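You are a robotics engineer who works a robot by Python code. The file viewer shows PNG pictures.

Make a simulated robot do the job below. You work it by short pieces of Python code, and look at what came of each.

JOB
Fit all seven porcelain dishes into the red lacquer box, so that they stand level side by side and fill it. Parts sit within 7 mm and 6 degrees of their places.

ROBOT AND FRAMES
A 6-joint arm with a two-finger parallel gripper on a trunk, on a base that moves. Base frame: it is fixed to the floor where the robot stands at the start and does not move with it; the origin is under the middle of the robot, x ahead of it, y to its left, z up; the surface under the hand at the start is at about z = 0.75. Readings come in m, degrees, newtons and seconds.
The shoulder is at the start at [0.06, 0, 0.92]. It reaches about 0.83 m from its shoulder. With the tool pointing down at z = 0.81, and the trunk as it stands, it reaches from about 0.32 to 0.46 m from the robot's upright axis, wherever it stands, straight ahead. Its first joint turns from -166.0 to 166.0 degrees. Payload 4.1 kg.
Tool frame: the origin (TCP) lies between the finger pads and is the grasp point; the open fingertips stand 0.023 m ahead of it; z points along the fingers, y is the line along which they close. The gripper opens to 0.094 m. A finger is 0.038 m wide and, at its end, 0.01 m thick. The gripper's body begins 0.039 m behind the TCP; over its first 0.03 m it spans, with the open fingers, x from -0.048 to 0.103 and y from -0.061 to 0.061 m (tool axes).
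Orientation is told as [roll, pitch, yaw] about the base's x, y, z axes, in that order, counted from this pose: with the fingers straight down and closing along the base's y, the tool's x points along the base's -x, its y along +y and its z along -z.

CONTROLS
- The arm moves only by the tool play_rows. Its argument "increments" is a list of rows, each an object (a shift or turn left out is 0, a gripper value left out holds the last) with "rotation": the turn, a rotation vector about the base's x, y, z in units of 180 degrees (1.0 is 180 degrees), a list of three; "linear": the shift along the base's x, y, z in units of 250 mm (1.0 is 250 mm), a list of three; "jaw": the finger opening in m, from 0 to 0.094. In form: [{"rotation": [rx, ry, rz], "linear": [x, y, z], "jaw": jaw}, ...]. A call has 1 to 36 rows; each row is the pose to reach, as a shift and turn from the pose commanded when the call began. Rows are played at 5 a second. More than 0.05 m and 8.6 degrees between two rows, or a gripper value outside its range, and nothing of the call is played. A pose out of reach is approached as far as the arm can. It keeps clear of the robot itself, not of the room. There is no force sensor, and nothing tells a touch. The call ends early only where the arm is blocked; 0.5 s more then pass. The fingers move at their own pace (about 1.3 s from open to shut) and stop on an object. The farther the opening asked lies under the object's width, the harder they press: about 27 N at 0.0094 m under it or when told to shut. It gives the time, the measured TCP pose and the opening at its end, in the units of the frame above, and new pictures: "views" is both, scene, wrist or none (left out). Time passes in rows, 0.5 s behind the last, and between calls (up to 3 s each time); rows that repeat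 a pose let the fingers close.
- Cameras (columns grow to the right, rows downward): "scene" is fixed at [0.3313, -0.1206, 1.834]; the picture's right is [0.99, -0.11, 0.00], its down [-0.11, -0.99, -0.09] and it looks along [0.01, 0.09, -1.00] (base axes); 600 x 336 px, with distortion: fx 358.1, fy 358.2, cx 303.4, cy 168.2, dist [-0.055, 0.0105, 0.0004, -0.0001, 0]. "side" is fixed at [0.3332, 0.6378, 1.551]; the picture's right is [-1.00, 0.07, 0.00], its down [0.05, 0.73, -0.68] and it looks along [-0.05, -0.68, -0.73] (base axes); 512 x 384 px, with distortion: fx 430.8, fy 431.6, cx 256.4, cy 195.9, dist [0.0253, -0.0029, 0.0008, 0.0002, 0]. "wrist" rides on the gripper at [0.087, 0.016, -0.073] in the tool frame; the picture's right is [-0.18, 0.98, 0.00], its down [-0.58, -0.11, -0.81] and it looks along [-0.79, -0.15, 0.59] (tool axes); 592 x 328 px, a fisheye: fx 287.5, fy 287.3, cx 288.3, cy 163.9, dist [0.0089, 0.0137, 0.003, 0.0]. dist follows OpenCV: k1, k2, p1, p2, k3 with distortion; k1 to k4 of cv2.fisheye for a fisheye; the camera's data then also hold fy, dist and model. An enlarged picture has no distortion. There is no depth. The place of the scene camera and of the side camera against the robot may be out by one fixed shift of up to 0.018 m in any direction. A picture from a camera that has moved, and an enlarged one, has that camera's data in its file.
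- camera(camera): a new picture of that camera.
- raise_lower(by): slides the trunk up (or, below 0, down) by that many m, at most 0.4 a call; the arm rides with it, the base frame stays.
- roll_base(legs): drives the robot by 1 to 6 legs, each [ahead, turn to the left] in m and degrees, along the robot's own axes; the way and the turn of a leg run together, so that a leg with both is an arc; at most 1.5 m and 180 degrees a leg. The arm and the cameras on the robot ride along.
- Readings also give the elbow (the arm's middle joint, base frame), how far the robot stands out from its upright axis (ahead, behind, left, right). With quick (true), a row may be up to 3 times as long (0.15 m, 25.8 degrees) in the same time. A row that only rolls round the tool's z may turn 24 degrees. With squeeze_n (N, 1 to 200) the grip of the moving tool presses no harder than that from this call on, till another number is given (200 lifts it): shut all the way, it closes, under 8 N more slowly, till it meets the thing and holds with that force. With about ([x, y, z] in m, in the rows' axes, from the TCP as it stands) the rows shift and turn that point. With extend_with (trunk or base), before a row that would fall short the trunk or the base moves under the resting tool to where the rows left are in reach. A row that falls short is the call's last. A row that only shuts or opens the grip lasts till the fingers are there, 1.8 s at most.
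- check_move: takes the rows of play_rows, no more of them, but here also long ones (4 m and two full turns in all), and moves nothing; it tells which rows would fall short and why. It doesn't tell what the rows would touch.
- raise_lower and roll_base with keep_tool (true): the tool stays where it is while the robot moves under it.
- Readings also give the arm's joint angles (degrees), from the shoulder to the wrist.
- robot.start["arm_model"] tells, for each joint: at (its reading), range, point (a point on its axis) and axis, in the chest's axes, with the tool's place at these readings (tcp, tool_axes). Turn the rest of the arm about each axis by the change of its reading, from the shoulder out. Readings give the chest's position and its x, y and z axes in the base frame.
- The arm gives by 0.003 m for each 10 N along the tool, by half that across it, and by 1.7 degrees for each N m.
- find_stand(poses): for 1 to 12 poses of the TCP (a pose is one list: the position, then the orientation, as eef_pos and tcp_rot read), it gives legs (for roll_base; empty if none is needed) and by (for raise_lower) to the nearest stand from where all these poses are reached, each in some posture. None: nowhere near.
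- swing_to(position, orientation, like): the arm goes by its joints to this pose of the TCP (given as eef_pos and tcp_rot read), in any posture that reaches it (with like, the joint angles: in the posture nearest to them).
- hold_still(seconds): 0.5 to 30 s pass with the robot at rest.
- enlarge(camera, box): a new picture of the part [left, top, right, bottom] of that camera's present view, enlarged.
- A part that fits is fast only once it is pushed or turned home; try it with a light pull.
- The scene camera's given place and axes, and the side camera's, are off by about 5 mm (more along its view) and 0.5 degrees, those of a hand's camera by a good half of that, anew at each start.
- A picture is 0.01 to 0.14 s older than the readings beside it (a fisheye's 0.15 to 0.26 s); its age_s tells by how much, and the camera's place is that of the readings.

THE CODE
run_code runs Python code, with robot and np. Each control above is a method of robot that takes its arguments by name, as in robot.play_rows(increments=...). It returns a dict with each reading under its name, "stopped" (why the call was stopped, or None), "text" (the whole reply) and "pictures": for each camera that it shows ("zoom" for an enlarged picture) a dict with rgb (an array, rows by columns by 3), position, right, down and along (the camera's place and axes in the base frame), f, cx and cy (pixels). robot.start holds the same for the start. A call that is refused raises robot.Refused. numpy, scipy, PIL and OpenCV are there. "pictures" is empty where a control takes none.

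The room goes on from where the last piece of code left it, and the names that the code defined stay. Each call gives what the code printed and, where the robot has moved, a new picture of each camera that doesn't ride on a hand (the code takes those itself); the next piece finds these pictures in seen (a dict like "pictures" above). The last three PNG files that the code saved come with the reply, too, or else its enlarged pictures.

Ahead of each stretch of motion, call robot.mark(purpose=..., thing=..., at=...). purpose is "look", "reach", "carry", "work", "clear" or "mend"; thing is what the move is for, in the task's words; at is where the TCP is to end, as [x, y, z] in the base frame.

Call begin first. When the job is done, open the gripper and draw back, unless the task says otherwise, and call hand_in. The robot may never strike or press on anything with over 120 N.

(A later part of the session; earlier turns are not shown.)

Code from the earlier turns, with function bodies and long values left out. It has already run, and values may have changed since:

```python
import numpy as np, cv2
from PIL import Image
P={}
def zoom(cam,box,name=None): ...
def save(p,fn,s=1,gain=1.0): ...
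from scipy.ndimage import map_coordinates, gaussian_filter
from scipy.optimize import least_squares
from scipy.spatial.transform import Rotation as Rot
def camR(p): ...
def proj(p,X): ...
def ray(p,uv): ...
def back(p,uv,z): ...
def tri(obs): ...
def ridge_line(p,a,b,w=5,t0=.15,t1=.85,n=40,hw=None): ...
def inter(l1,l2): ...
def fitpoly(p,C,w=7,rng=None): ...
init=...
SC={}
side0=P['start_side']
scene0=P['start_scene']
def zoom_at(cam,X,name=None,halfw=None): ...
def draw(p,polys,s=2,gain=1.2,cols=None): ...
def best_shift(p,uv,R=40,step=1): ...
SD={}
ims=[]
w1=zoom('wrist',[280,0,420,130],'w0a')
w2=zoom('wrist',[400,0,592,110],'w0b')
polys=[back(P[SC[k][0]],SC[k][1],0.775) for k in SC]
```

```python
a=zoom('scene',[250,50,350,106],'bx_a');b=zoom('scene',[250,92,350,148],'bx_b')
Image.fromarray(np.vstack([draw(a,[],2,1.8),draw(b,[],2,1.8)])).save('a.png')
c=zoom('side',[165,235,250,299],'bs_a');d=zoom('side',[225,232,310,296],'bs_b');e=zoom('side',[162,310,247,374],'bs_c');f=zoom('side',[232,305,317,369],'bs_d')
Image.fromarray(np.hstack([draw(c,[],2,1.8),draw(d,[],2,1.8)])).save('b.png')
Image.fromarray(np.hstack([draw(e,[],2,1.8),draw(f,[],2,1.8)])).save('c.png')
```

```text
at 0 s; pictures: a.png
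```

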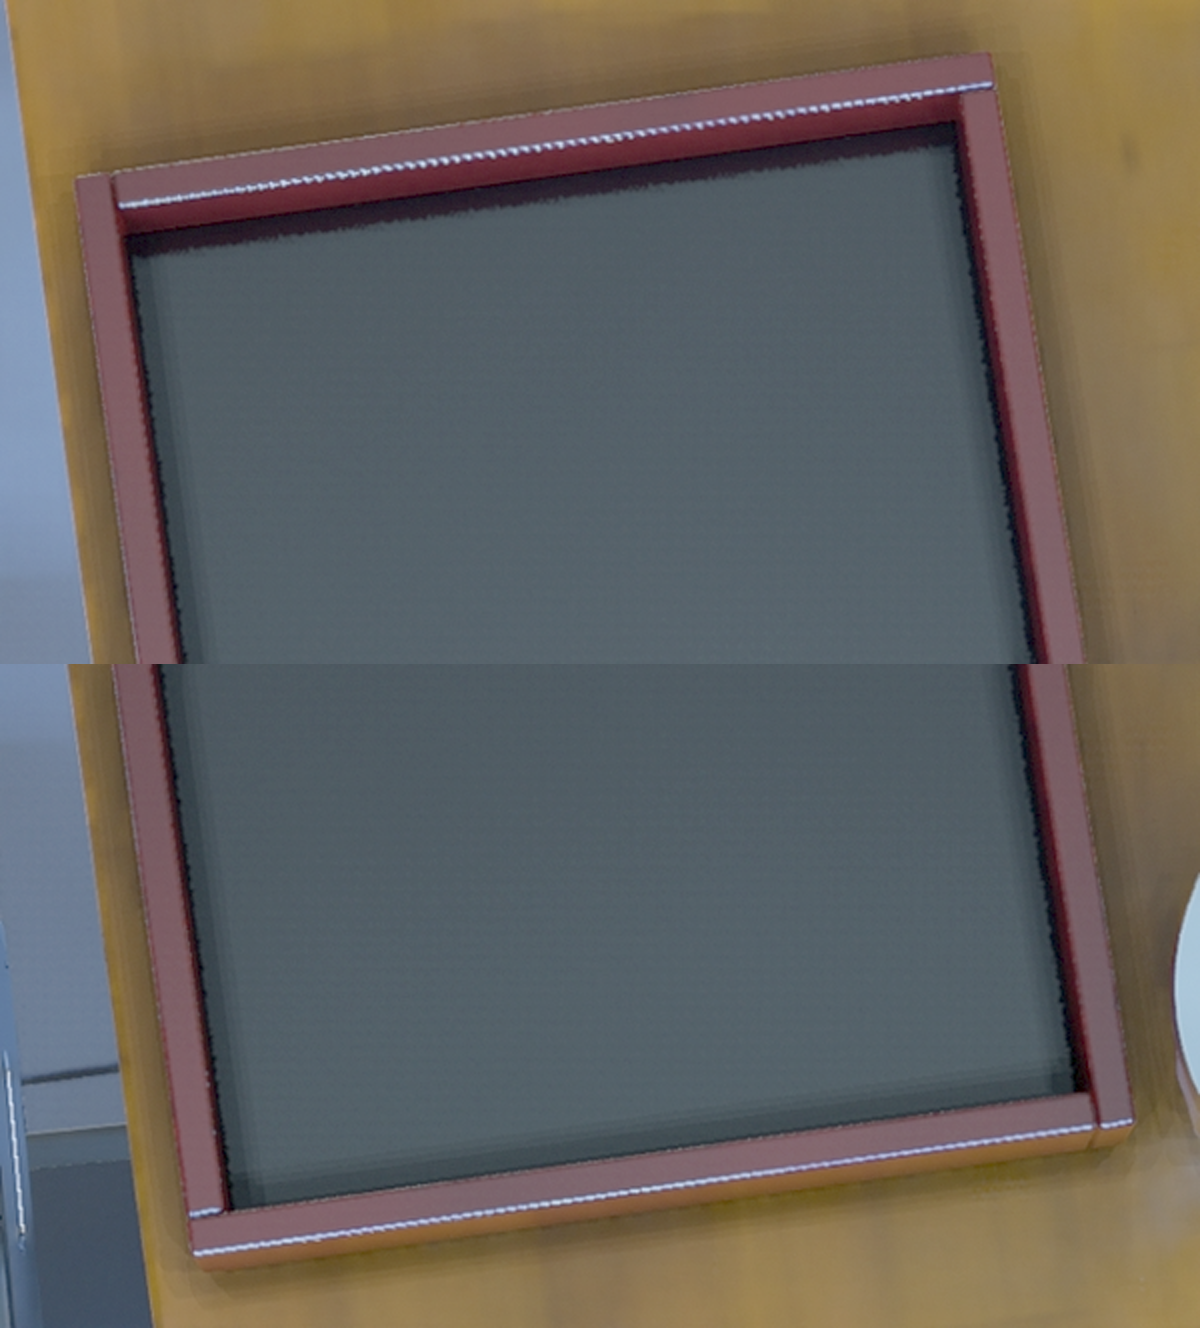

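View /workdir/runs/start0/b.png

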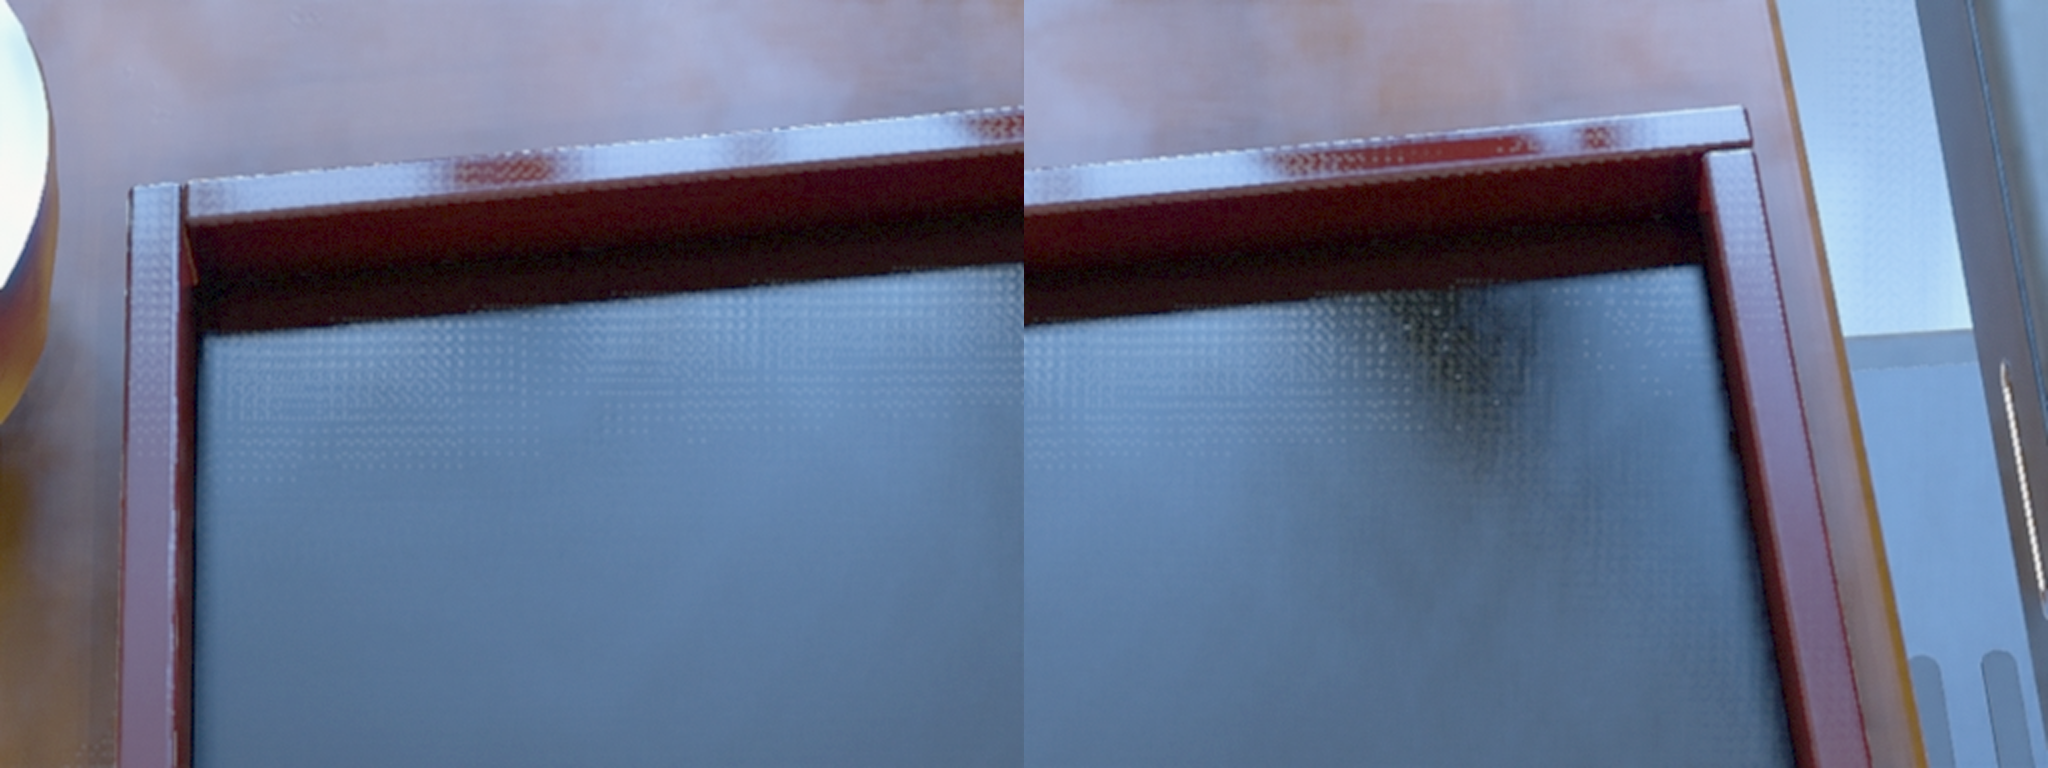

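View /workdir/runs/start0/c.png

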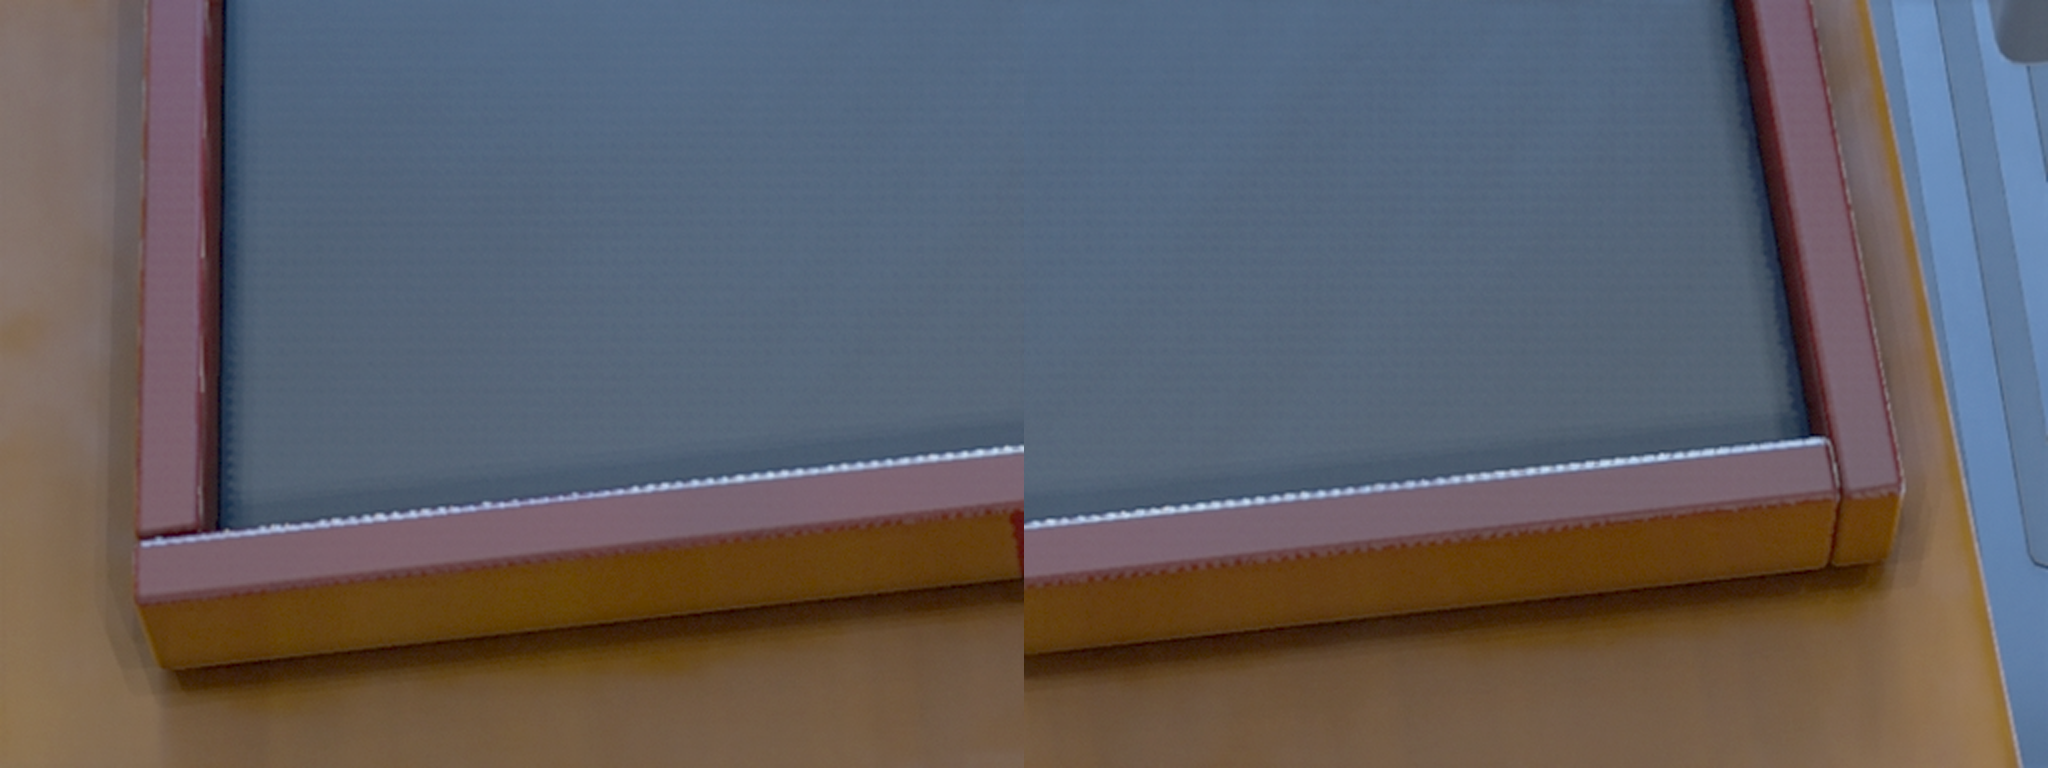

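```python
r2=np.sqrt(2)
# tangram pieces in units of the square's side, CCW, same vertex order as the fits
SH={'L':np.array([[0,0],[1/r2,0],[0,1/r2]]),'M':np.array([[0,0],[.5,0],[0,.5]]),'S':np.array([[0,0],[.5/r2,0],[0,.5/r2]]),
    'Q':np.array([[0,0],[1,0],[1,1],[0,1]])*.5/r2}
def area(V): return .5*np.sum(V[:,0]*np.roll(V[:,1],-1)-V[:,1]*np.roll(V[:,0],-1))
for k in SC:
    X=back(P[SC[k][0]],SC[k][1],0.773);print(k,area(X[:,:2]))
s_=.5/r2
SH['P']=np.array([[0,0],[s_,0],[s_+s_,s_],[s_,s_]])
for k in SH: SH[k]=SH[k]-SH[k].mean(0)
def inset(V,d):
    n=len(V);out=[]
    for i in range(n):
        e0=V[i]-V[i-1];e1=V[(i+1)%n]-V[i];e0=e0/np.linalg.norm(e0);e1=e1/np.linalg.norm(e1)
        n0=np.array([-e0[1],e0[0]]);n1=np.array([-e1[1],e1[0]])
        out.append(V[i]+d*(n0+n1)/(1+n0@n1))
    return np.array(out)
def R2(t): return np.array([[np.cos(t),-np.sin(t)],[np.sin(t),np.cos(t)]])
def poly(k,pose,A,d,z):
    V=inset(SH[k[0]]*A,d)@R2(pose[2]).T+np.array(pose[:2]);return np.c_[V,np.full(len(V),z)]
pose0={}
for k in SC:
    X=back(P[SC[k][0]],SC[k][1],0.773)
    best=min((least_squares(lambda q:(poly(k,q[:3],q[3],.003,0)[:,:2]-X[:,:2]).ravel(),[*X[:,:2].mean(0),t,.22]) for t in (0,2,4)),key=lambda r:r.cost if r.x[3]>0 else 9)
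    pose0[k]=best.x[:3];print(k,best.x,np.sqrt(best.cost))
print(ray(P['w0a'],[[0,0]]))
```

```text
S1 -0.002454857852324361
M 0.005263688932980919
P 0.005298593528809792
L1 0.011115945269097482
L2 0.011141274930468167
Q 0.005485772433608385
S2 0.0024937920992924648
S1 [ 0.3197 -0.0706  3.7885  0.1276] 0.04954688546757581
M [ 0.4448 -0.0969  3.6979  0.226 ] 0.0001994203277295027
P [ 0.5691 -0.1263 -1.7979  0.2267] 0.0004615272933218016
L1 [ 0.3288 -0.1924 -1.5378  0.2254] 9.392918035659511e-05
L2 [ 0.47   -0.2789  1.1672  0.2255] 8.68140368897529e-05
Q [ 0.5845 -0.3108 -1.8878  0.2265] 0.00016357124504173004
S2 [ 0.3284 -0.3424  4.1375  0.2287] 6.346287208790802e-05
[[ 0.3115 -0.0851 -0.9464]]
at 0 s; pictures: none, as the robot has not moved
```

```python
def flipS1(T):
    pn,C,Ls=T; return (pn,C[[0,2,1]],[Ls[2],Ls[1],Ls[0]])
SC['S1']=flipS1(SC['S1']);SD['S1']=flipS1(SD['S1'])
X=back(P['sc_a'],SC['S1'][1],0.773)
best=min((least_squares(lambda q:(poly('S1',q[:3],q[3],.003,0)[:,:2]-X[:,:2]).ravel(),[*X[:,:2].mean(0),t,.22]) for t in (0,2,4)),key=lambda r:r.cost if r.x[3]>0 else 9)
pose0['S1']=best.x[:3];print(best.x)
R0=np.diag([-1.,1,-1])
def toolR(rpy): return Rot.from_euler('xyz',rpy,degrees=True).as_matrix()@R0
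state=dict(pos=np.array(robot.start['eef_pos']),rot=np.array(robot.start['tcp_rot']),gap=robot.start['finger_gap'],id=0)
for n,p in P.items():
    if np.allclose(p['position'],scene0['position']): p['cam']='scene'
    elif np.allclose(p['position'],side0['position']): p['cam']='side'
    else: p['cam']='wrist';p['st']=dict(state)
def zoom(cam,box,name=None):
    r=robot.enlarge(camera=cam,box=[int(b) for b in box]); p=r['pictures']['zoom'];p['cam']=cam;p['st']=dict(state)
    if name: P[name]=p
    return p
def snap(cam,name=None):
    r=robot.camera(camera=cam); p=r['pictures'][cam];p['cam']=cam;p['st']=dict(state)
    if name: P[name]=p
    return p
w=P['start_wrist'];Rt=toolR(state['rot'])
print(Rt.T@(w['position']-state['pos']),camR(w)@Rt)
# parameter store: name -> (value, prior mean, prior sd)
PR={}
def par(n,v,sd,mean=None):
    v=np.atleast_1d(np.array(v,float));PR[n]=[v.copy(),v.copy() if mean is None else np.atleast_1d(np.array(mean,float)),np.broadcast_to(np.array(sd,float),v.shape).copy()]
dg=np.pi/180
par('shift',[0,0,0],.012)
for c in ('scene','side'): par(c,np.zeros(6),[.004,.004,.007,.4*dg,.4*dg,.4*dg])
par('wrist',np.zeros(6),[.002,.002,.003,.25*dg,.25*dg,.25*dg])
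par('A',.226,.02);par('d',.003,.01);par('zr',.775,.02)
for k in pose0: par('p_'+k,pose0[k],[.1,.1,1])
def V(): return {n:PR[n][0] for n in PR}
def corr(p,v=None):
    v=v or V(); c=v[p['cam']];M=camR(p);q=dict(p)
    pos=p['position']+M.T@c[:3];M2=Rot.from_rotvec(c[3:]).as_matrix().T@M
    if p['cam']!='wrist': pos=pos+v['shift']
    else:
        n='n_%d'%p['st']['id']
        if n in v:
            e=v[n];Re=Rot.from_rotvec(e[3:]).as_matrix();t=p['st']['pos']
            pos=t+e[:3]+Re@(pos-t);M2=M2@Re.T
    q['position']=pos;q['right'],q['down'],q['along']=M2;return q
def camray(p,uv):
    return ray(p,uv)@camR(p).T
OBS=[]   # dict(p, model fn, edge, rays(cam frame), sd(rad))
MOD={}
for k in pose0: MOD[k]=(lambda k:lambda v:poly(k,v['p_'+k],v['A'][0],v['d'][0],v['zr'][0]))(k)
def add_edge(p,m,i,pts,sdpx=.5):
    pts=np.array(pts,float)
    if len(pts)>4:
        h=len(pts)//2
        L=cv2.fitLine(pts.astype(np.float32),cv2.DIST_HUBER,0.3,0.001,0.001).ravel().astype(float);t=(pts-L[2:])@L[:2]
        if p.get('model') is None: pts=L[2:]+np.outer(np.percentile(t,[10,90]),L[:2])
        else: pts=pts[::max(1,len(pts)//5)]
    r=camray(p,pts)
    OBS.append(dict(p=p,m=m,i=i,r=r,sd=sdpx/p['f'],uv=pts))
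def add_pt(p,m,i,uv,sdpx=1.):
    OBS.append(dict(p=p,m=m,i=i,r=camray(p,uv),sd=sdpx/p['f'],pt=True,uv=np.atleast_2d(uv)))
def resid(v,obs=None,split=False):
    cc={};mm={};out=[]
    for o in (obs if obs is not None else OBS):
        key=(o['p']['cam'],o['p']['st']['id'] if o['p']['cam']=='wrist' else 0)
        if key not in cc:
            q=corr(o['p'],v);cc[key]=(q['position'],np.array([q['right'],q['down'],q['along']]))
        if o['m'] not in mm: mm[o['m']]=MOD[o['m']](v)
        pos,M=cc[key];X=mm[o['m']]
        a=M@(X[o['i']]-pos)
        if o.get('pt'):
            e=a/np.linalg.norm(a)-o['r'][0]; out.append(e[:2]/o['sd'])
        else:
            b=M@(X[(o['i']+1)%len(X)]-pos);n=np.array([a[1]*b[2]-a[2]*b[1],a[2]*b[0]-a[0]*b[2],a[0]*b[1]-a[1]*b[0]]);n/=np.linalg.norm(n)
            out.append(o['r']@n/o['sd'])
    return out if split else np.concatenate(out)
def solve(names=None,obs=None,show=True):
    names=names or list(PR);sz=[len(PR[n][0]) for n in names];ix=np.cumsum([0]+sz)
    x0=np.concatenate([PR[n][0] for n in names]);mu=np.concatenate([PR[n][1] for n in names]);sd=np.concatenate([PR[n][2] for n in names])
    def f(x):
        v=V()
        for j,n in enumerate(names): v[n]=x[ix[j]:ix[j+1]]
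        r=resid(v,obs); r=np.sign(r)*np.sqrt(2*4*(np.sqrt(1+r*r/4)-1))
        return np.r_[r,(x-mu)/sd]
    r=least_squares(f,x0,x_scale=1e-3,max_nfev=25,method='lm' if False else 'trf')
    cov=np.sqrt(np.diag(np.linalg.inv(r.jac.T@r.jac)))
    for j,n in enumerate(names):
        PR[n][0]=r.x[ix[j]:ix[j+1]]
        if show is True or (show and n in show): print(n,PR[n][0],'+-',cov[ix[j]:ix[j+1]])
    print('rms',np.sqrt(np.mean(resid(V(),obs)**2)))
for D in (SC,SD):
    for k,(pn,C,Ls) in D.items():
        for i,l in enumerate(Ls): add_edge(P[pn],k,i,l['pts'],.4)
solve(show=['A','d','zr'])
ims=[]
for pn,ks,R in (('w0a',['L2','Q'],60),('w0b',['L1','S1','M'],40)):
    p=P[pn];polys=[]
    for k in ks:
        X=MOD[k](V())+np.array([-.003,.017,0]);uv=proj(corr(p),X);uv=uv+best_shift(p,uv,20)
        C2,Ls=fitpoly(p,uv,w=10 if pn=='w0a' else 5);polys.append(C2);print(k,[round(l['sd'],2) for l in Ls])
        for i,l in enumerate(Ls): add_edge(p,k,i,l['pts'],.7)
    ims.append(draw(p,polys,1))
Image.fromarray(np.hstack(ims)).save('a.png')
solve()
```

```text
[ 0.3199 -0.0695  0.6424  0.2269]
[ 0.0851  0.0166 -0.0734] [[-0.1838  0.983   0.0002]
 [-0.5819 -0.1087 -0.8059]
 [-0.7922 -0.1483  0.592 ]]
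A [0.2201] +- [0.0021]
d [0.0024] +- [0.0001]
zr [0.7795] +- [0.0117]
rms 0.4645567735303946
L2 [np.float64(0.11), np.float64(0.14), np.float64(0.09)]
Q [np.float64(0.13), np.float64(0.1), np.float64(0.11), np.float64(0.08)]
L1 [np.float64(0.12), np.float64(0.15), np.float64(0.09)]
S1 [np.float64(0.14), np.float64(0.12), np.float64(0.15)]
M [np.float64(0.13), np.float64(0.11), np.float64(0.16)]
shift [-0.0032  0.0066 -0.0045] +- [0.0047 0.0062 0.0051]
scene [-0.0014 -0.0001  0.0019  0.0091 -0.0057 -0.0033] +- [0.0033 0.0037 0.005  0.0037 0.0032 0.0032]
side [-0.001   0.0003 -0.0014 -0.0009 -0.0021  0.0008] +- [0.0033 0.0038 0.0051 0.0009 0.0024 0.0023]
wrist [-0.0002  0.0002  0.0002  0.0028  0.0002  0.0022] +- [0.002  0.002  0.0029 0.0027 0.0032 0.0031]
A [0.2197] +- [0.0019]
d [0.0024] +- [0.0001]
zr [0.778] +- [0.0042]
p_S1 [ 0.3105 -0.0529  0.6474] +- [0.003  0.003  0.0042]
p_M [ 0.4342 -0.0795  3.7018] +- [0.0034 0.003  0.0037]
p_P [ 0.5571 -0.1081 -1.7966] +- [0.004  0.0029 0.0035]
p_L1 [ 0.3198 -0.1746 -1.5339] +- [0.003  0.0026 0.0034]
p_L2 [ 0.4597 -0.2594  1.1704] +- [0.0035 0.0025 0.0033]
p_Q [ 0.5726 -0.2902 -1.8853] +- [0.0041 0.0026 0.0042]
p_S2 [ 0.32   -0.3223  4.1405] +- [0.003  0.0024 0.0047]
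rms 0.41124318661136344
at 0 s; pictures: a.png
```

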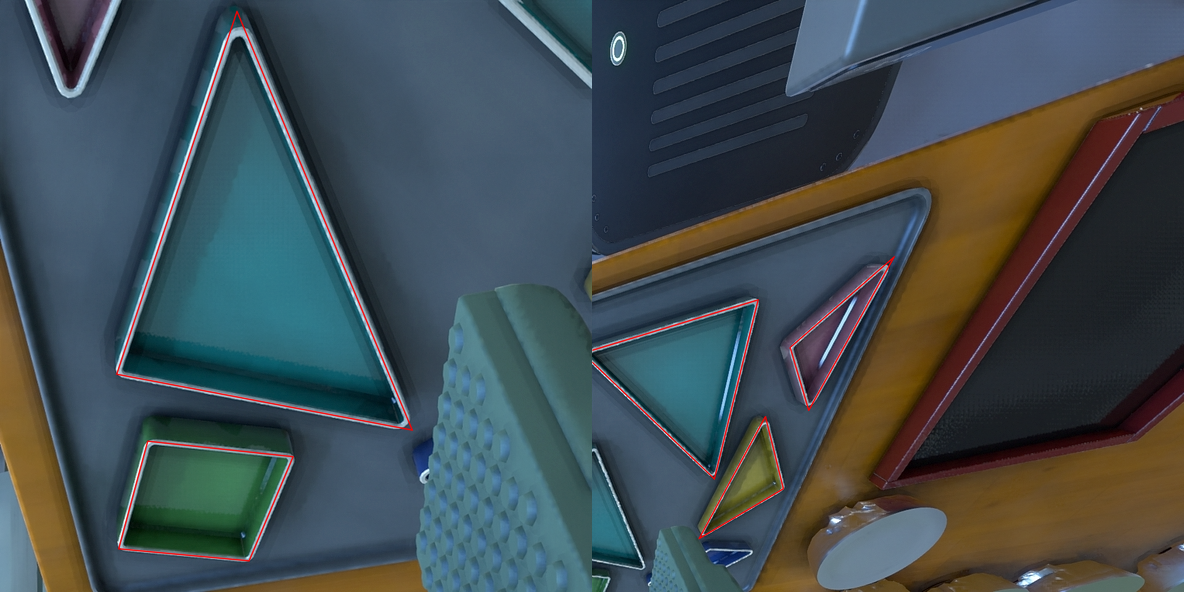

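```python
SQ=np.array([[-1,-1],[1,-1],[1,1],[-1,1]])*.5
def sq(v,size,z):
    b=v['box'];W=SQ*size@R2(b[2]).T+b[:2];return np.c_[W,np.full(4,z)]
par('box',[.33,.19,0.0],[.1,.1,1]);par('Bi',.223,.02);par('Bo',.245,.02);par('zt',.775,.03);par('zf',.755,.03);par('z0',.75,.03)
MOD['ot']=lambda v:sq(v,v['Bo'][0],v['zt'][0]);MOD['it']=lambda v:sq(v,v['Bi'][0],v['zt'][0])
MOD['if']=lambda v:sq(v,v['Bi'][0],v['zf'][0]);MOD['ob']=lambda v:sq(v,v['Bo'][0],v['z0'][0])
h=lambda x,y,ox=0,oy=0:[(x-ox+.5)/2-.5,(y-oy+.5)/2-.5]
n0=len(OBS)
add_pt(P['bx_a'],'ot',3,h(75,176));add_pt(P['bx_a'],'ot',2,h(992,52));add_pt(P['bx_a'],'it',3,h(119,209));add_pt(P['bx_a'],'it',2,h(959,94))
add_pt(P['bx_a'],'if',3,h(127,236));add_pt(P['bx_a'],'if',2,h(954,121))
add_pt(P['bx_b'],'ot',0,h(191,1257,0,664));add_pt(P['bx_b'],'ot',1,h(1135,1126,0,664));add_pt(P['bx_b'],'it',0,h(227,1210,0,664));add_pt(P['bx_b'],'it',1,h(1093,1091,0,664))
add_pt(P['bs_a'],'ot',1,h(128,186));add_pt(P['bs_a'],'it',1,h(184,223));add_pt(P['bs_b'],'ot',0,h(1747,105,1024));add_pt(P['bs_b'],'it',0,h(1701,151,1024))
add_pt(P['bs_c'],'ot',2,h(134,604));add_pt(P['bs_c'],'ob',2,h(161,671));add_pt(P['bs_c'],'it',2,h(203,531))
add_pt(P['bs_d'],'ot',3,h(1904,491,1024));add_pt(P['bs_d'],'ob',3,h(1887,561,1024));add_pt(P['bs_d'],'it',3,h(1828,435,1024))
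add_pt(P['bs_a'],'if',1,h(196,287),2)
add_pt(P['w0b'],'ot',1,h(580,2163,0,1184),2);add_pt(P['w0b'],'ot',0,h(1103,1403,0,1184),3)
solve()
print([np.round(r,1) for r in resid(V(),OBS[n0:],True)])
def dr(pn,ms,s=2,gain=1.6):
    p=P[pn] if isinstance(pn,str) else pn
    v=V();return draw(corr(p),[MOD[m](v) if isinstance(m,str) else m for m in ms],s,gain,cols=[(255,255,0),(0,255,0),(0,255,255),(255,0,255)]*9)
B=['ot','it','if','ob']
Image.fromarray(np.vstack([dr('bx_a',B),dr('bx_b',B)])).save('a.png')
Image.fromarray(np.vstack([np.hstack([dr('bs_a',B),dr('bs_b',B)]),np.hstack([dr('bs_c',B),dr('bs_d',B)])])).save('b.png')
v=V()
def dish_layers(k,hs): return [poly(k,v['p_'+k],v['A'][0],.001,v['zr'][0]-hh) for hh in hs]
Image.fromarray(np.vstack([np.hstack([dr('sd_S1',dish_layers('S1',[0,.02,.025])),dr('sd_L1',dish_layers('L1',[0,.02,.025]))]),])).save('c.png')
```

```text
shift [-0.0042  0.0072 -0.0038] +- [0.0045 0.0054 0.005 ]
scene [-0.0024  0.0002  0.002   0.009  -0.0036 -0.0042] +- [0.0032 0.0036 0.005  0.0023 0.0026 0.0032]
side [-0.0019  0.0004 -0.0022 -0.0015 -0.0022  0.0004] +- [0.0032 0.0037 0.005  0.0008 0.0022 0.0023]
wrist [-0.0002  0.0001  0.0003  0.0026  0.0003  0.0017] +- [0.002  0.002  0.0029 0.0027 0.0032 0.0031]
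A [0.2201] +- [0.0018]
d [0.0024] +- [0.0001]
zr [0.7773] +- [0.0039]
p_S1 [ 0.3107 -0.0527  0.648 ] +- [0.003  0.003  0.0041]
p_M [ 0.4346 -0.0792  3.7024] +- [0.0033 0.0029 0.0036]
p_P [ 0.5577 -0.1079 -1.7961] +- [0.0039 0.0029 0.0034]
p_L1 [ 0.32   -0.1745 -1.5335] +- [0.003  0.0025 0.0034]
p_L2 [ 0.4602 -0.2594  1.1709] +- [0.0034 0.0025 0.0033]
p_Q [ 0.5733 -0.2902 -1.8848] +- [0.0039 0.0026 0.0042]
p_S2 [ 0.3203 -0.3225  4.1407] +- [0.003  0.0024 0.0047]
box [0.3435 0.2027 0.0358] +- [0.0033 0.0044 0.0032]
Bi [0.2202] +- [0.0017]
Bo [0.24] +- [0.0018]
zt [0.7798] +- [0.004]
zf [0.7611] +- [0.0042]
z0 [0.7532] +- [0.0042]
rms 0.46493649569435086
[array([-0.2,  0.9]), array([-0. , -0.1]), array([-0.7,  0.2]), array([ 0.4, -0.2]), array([-0.2,  0.1]), array([0.3, 0.5]), array([ 0.5, -0.7]), array([ 0.4, -1.2]), array([-0.6,  0.9]), array([-0.9, -0.2]), array([ 0.5, -0.2]), array([-0.2,  1.3]), array([-0.4, -0.2]), array([-0. ,  0.9]), array([-0.2, -0.8]), array([-1. ,  0.2]), array([-0.7, -0.5]), array([-0.1, -0.4]), array([1.3, 0.5]), array([ 0.2, -0.1]), array([ 0.2, -0.5]), array([-0.2, -0.1]), array([-0.2, -0.1])]
at 0 s; pictures: a.png
```

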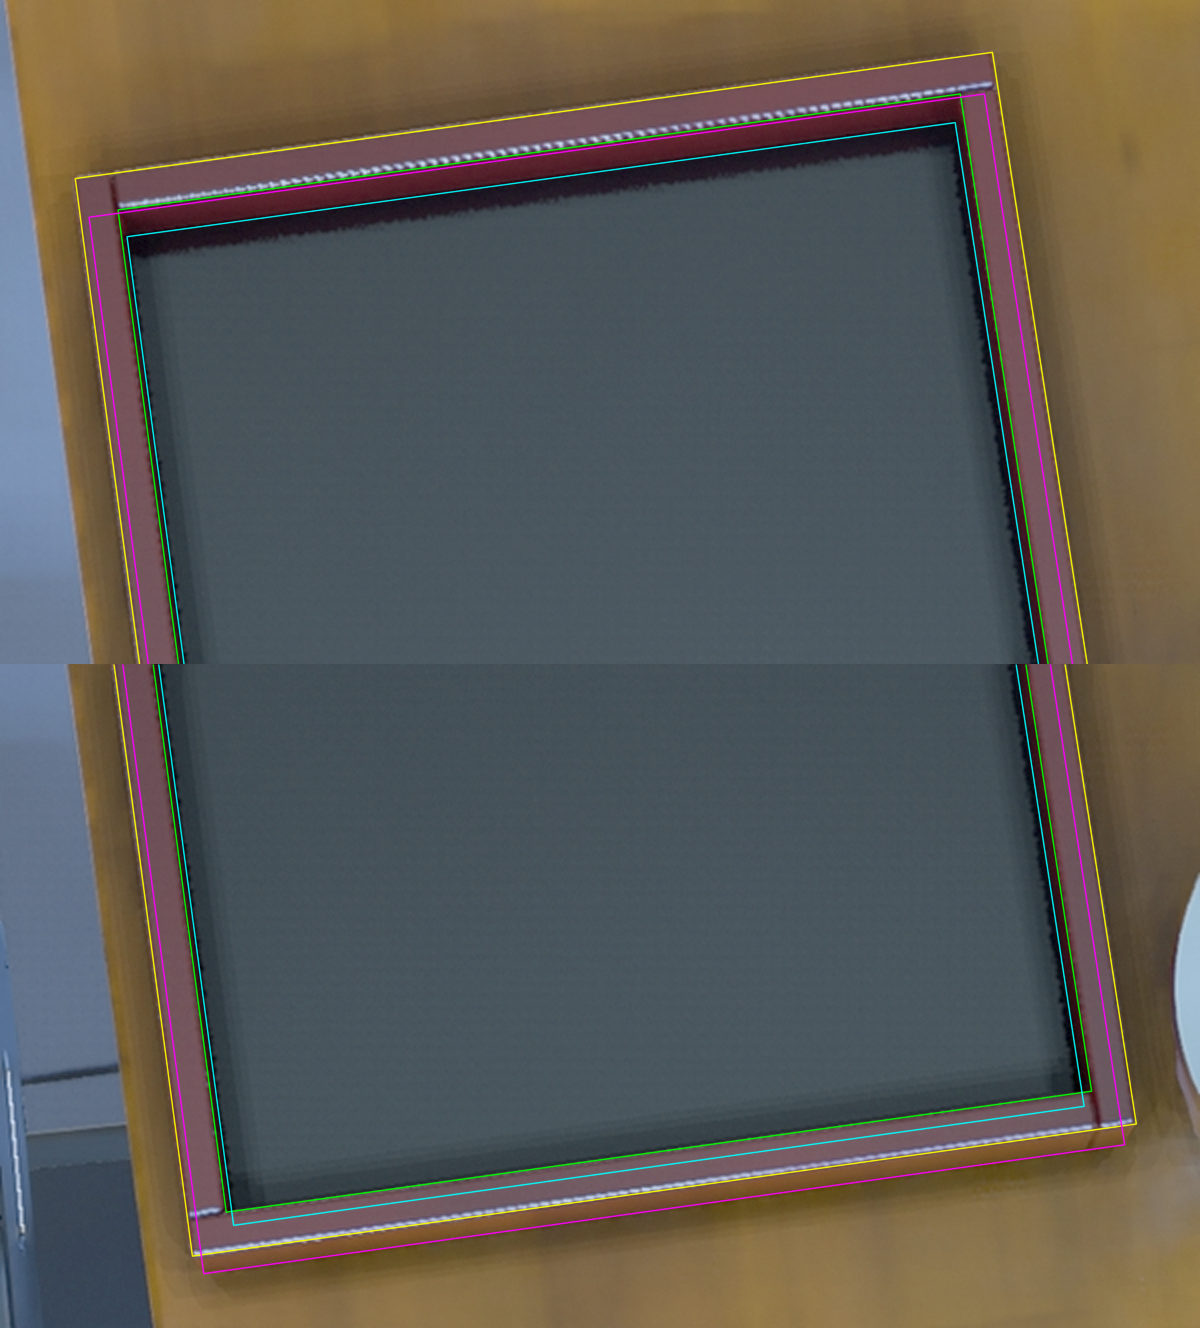

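View /workdir/runs/start0/b.png

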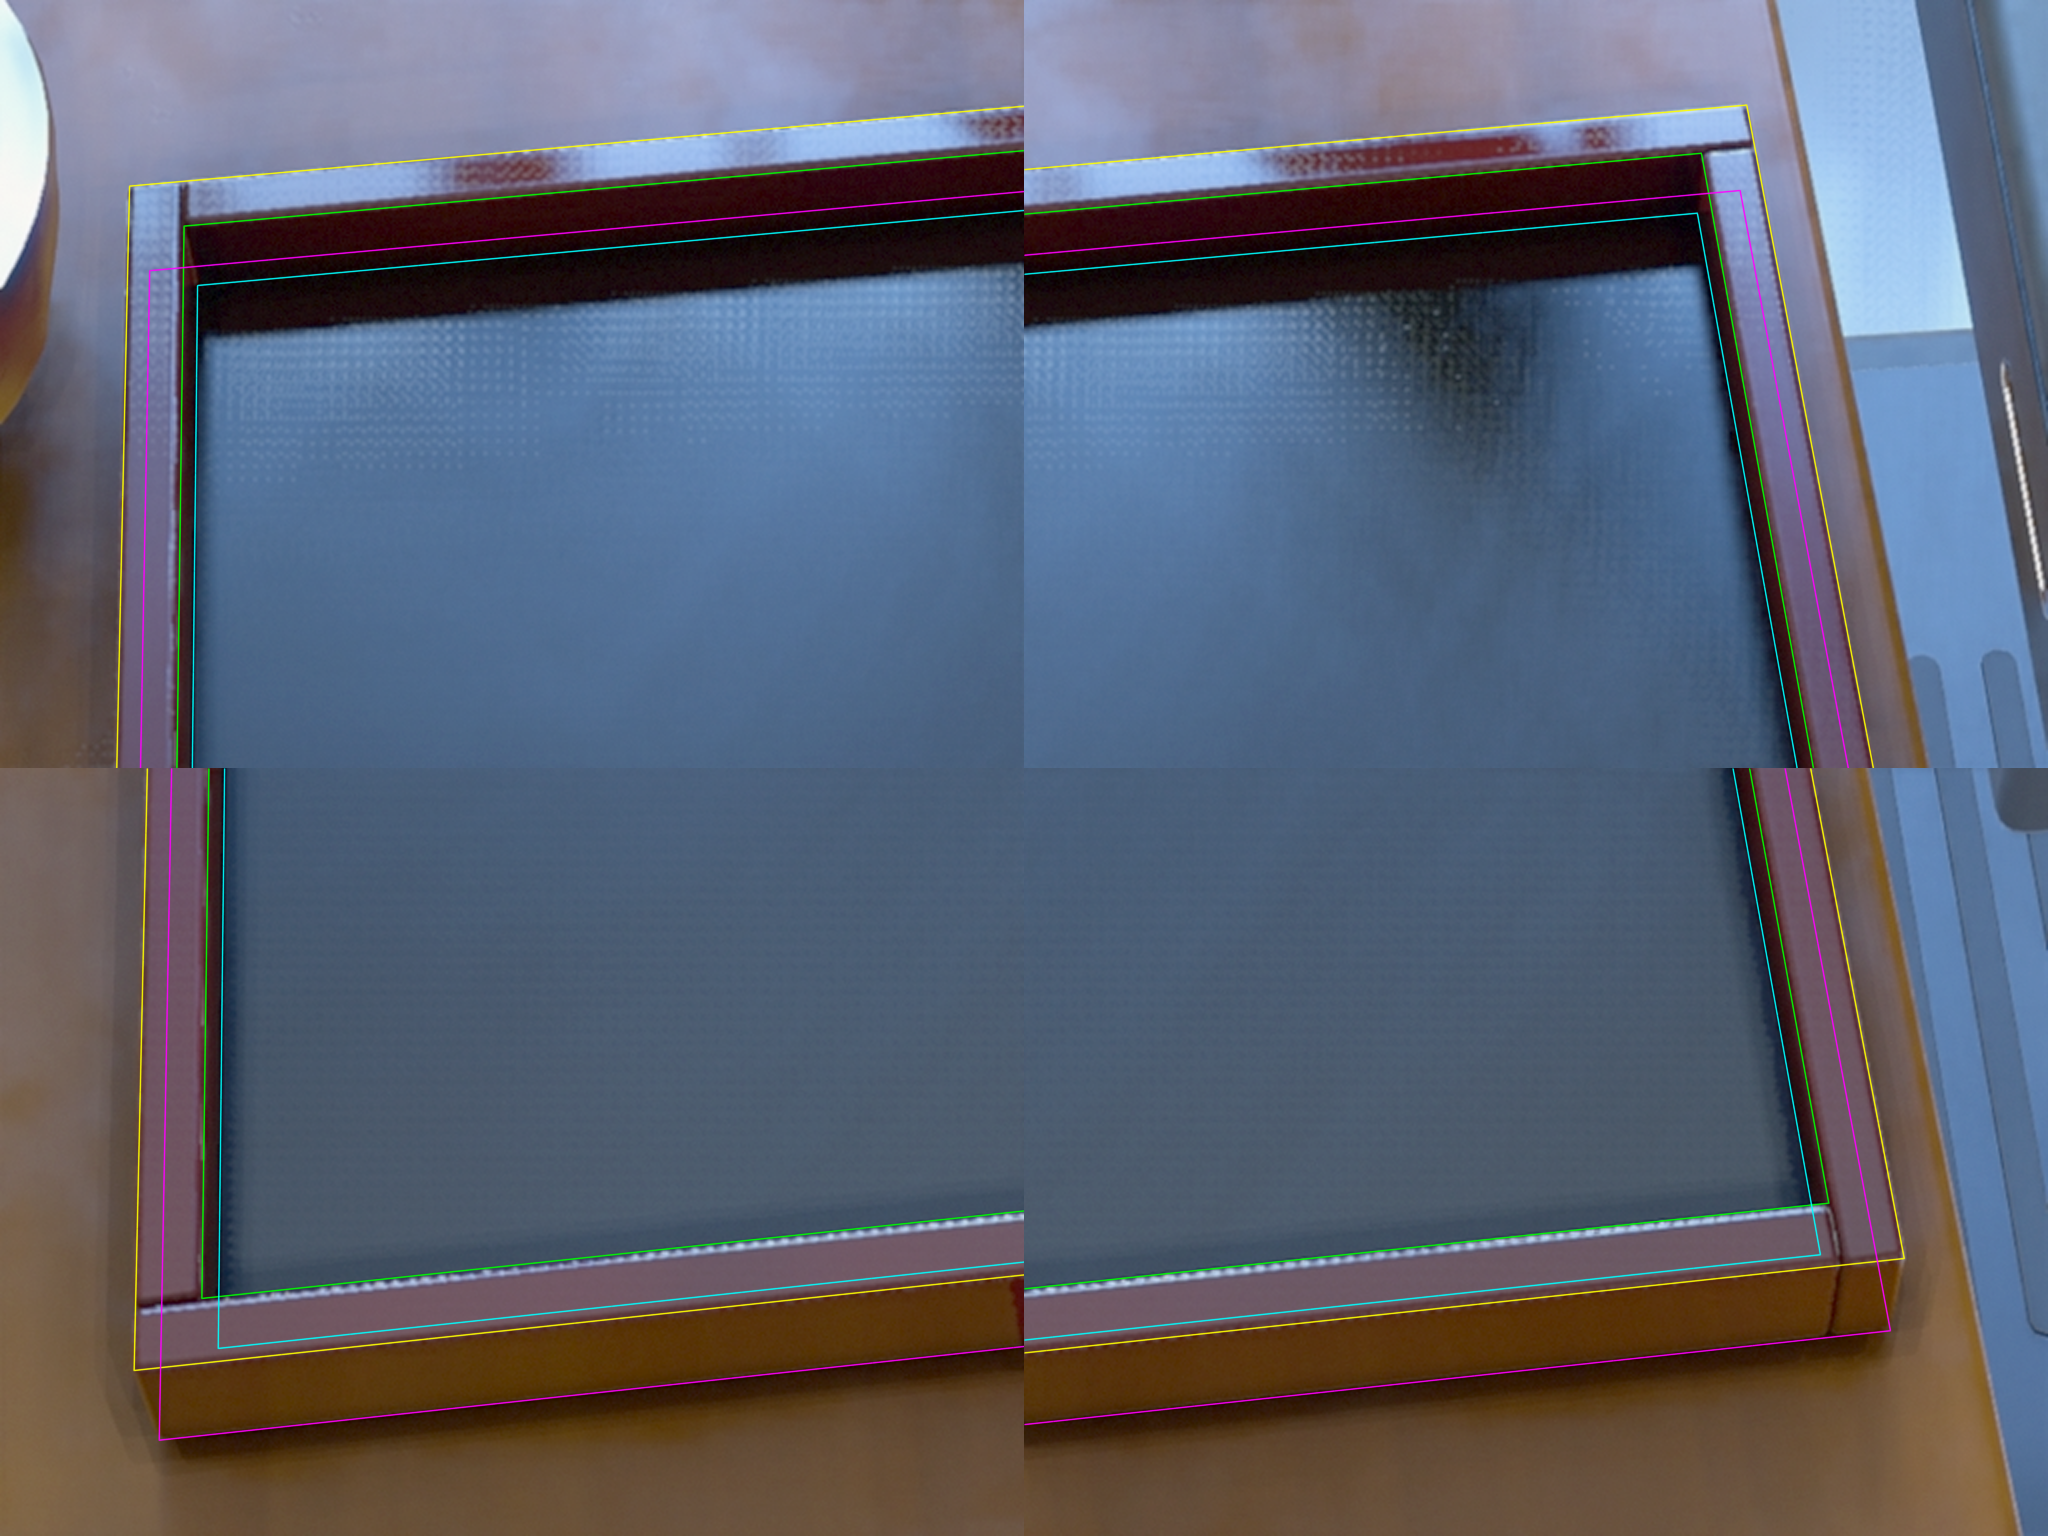

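View /workdir/runs/start0/c.png

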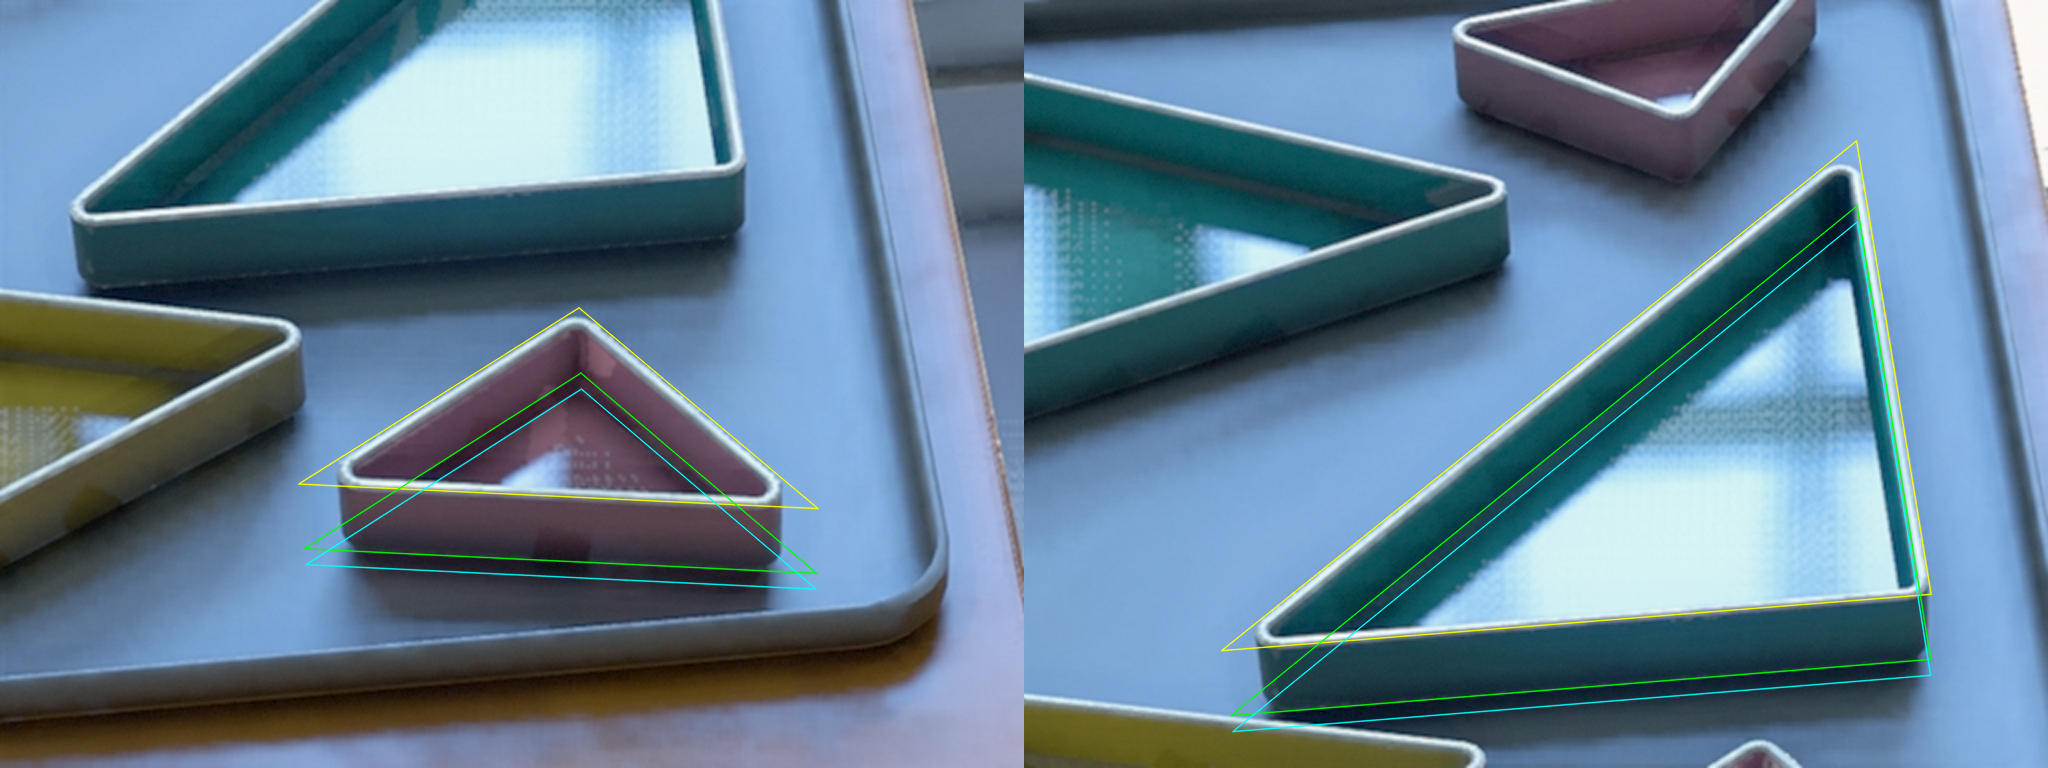

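```python
def row(p,Rm,p0,Rm0,jaw=None):
    r={'linear':((np.array(p)-p0)/.25).tolist(),'rotation':(Rot.from_matrix(Rm@Rm0.T).as_rotvec()/np.pi).tolist()}
    if jaw is not None:r['jaw']=float(jaw)
    return r
p0=state['pos'];Rm0=toolR(state['rot'])
for t in ([.573,-.29,.785],[.557,-.108,.785],[.31,-.05,.785],[.27,.13,.79],[.42,.28,.79],[.26,.2,.79]):
    r=robot.check_move(increments=[row(np.array(t)+[0,0,.08],Rm0,p0,Rm0),row(t,Rm0,p0,Rm0)]);print(t,r['text'])
a=zoom('side',[205,0,290,64],'fs');b=zoom('wrist',[370,40,520,220],'fwR');c=zoom('wrist',[80,80,230,240],'fwL')
Image.fromarray(draw(a,[],2,1.8)).save('a.png');Image.fromarray(np.hstack([draw(c,[],2,1.6),draw(b,[],2,1.6)])).save('b.png')
```

```text
[0.573, -0.29, 0.785] every row is in reach
[0.557, -0.108, 0.785] every row is in reach
[0.31, -0.05, 0.785] every row is in reach
[0.27, 0.13, 0.79] would fall short: row 2 (row 2: joint 3 at its end (1 is at the shoulder); short by 0.01 m and 0.0 degrees; the last pose is in reach with the trunk moved by -0.05 m; with extend_with the robot looks for a place from which the rows are in reach)
[0.42, 0.28, 0.79] every row is in reach
[0.26, 0.2, 0.79] every row is in reach
at 0 s; pictures: scene, side, a.png
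```

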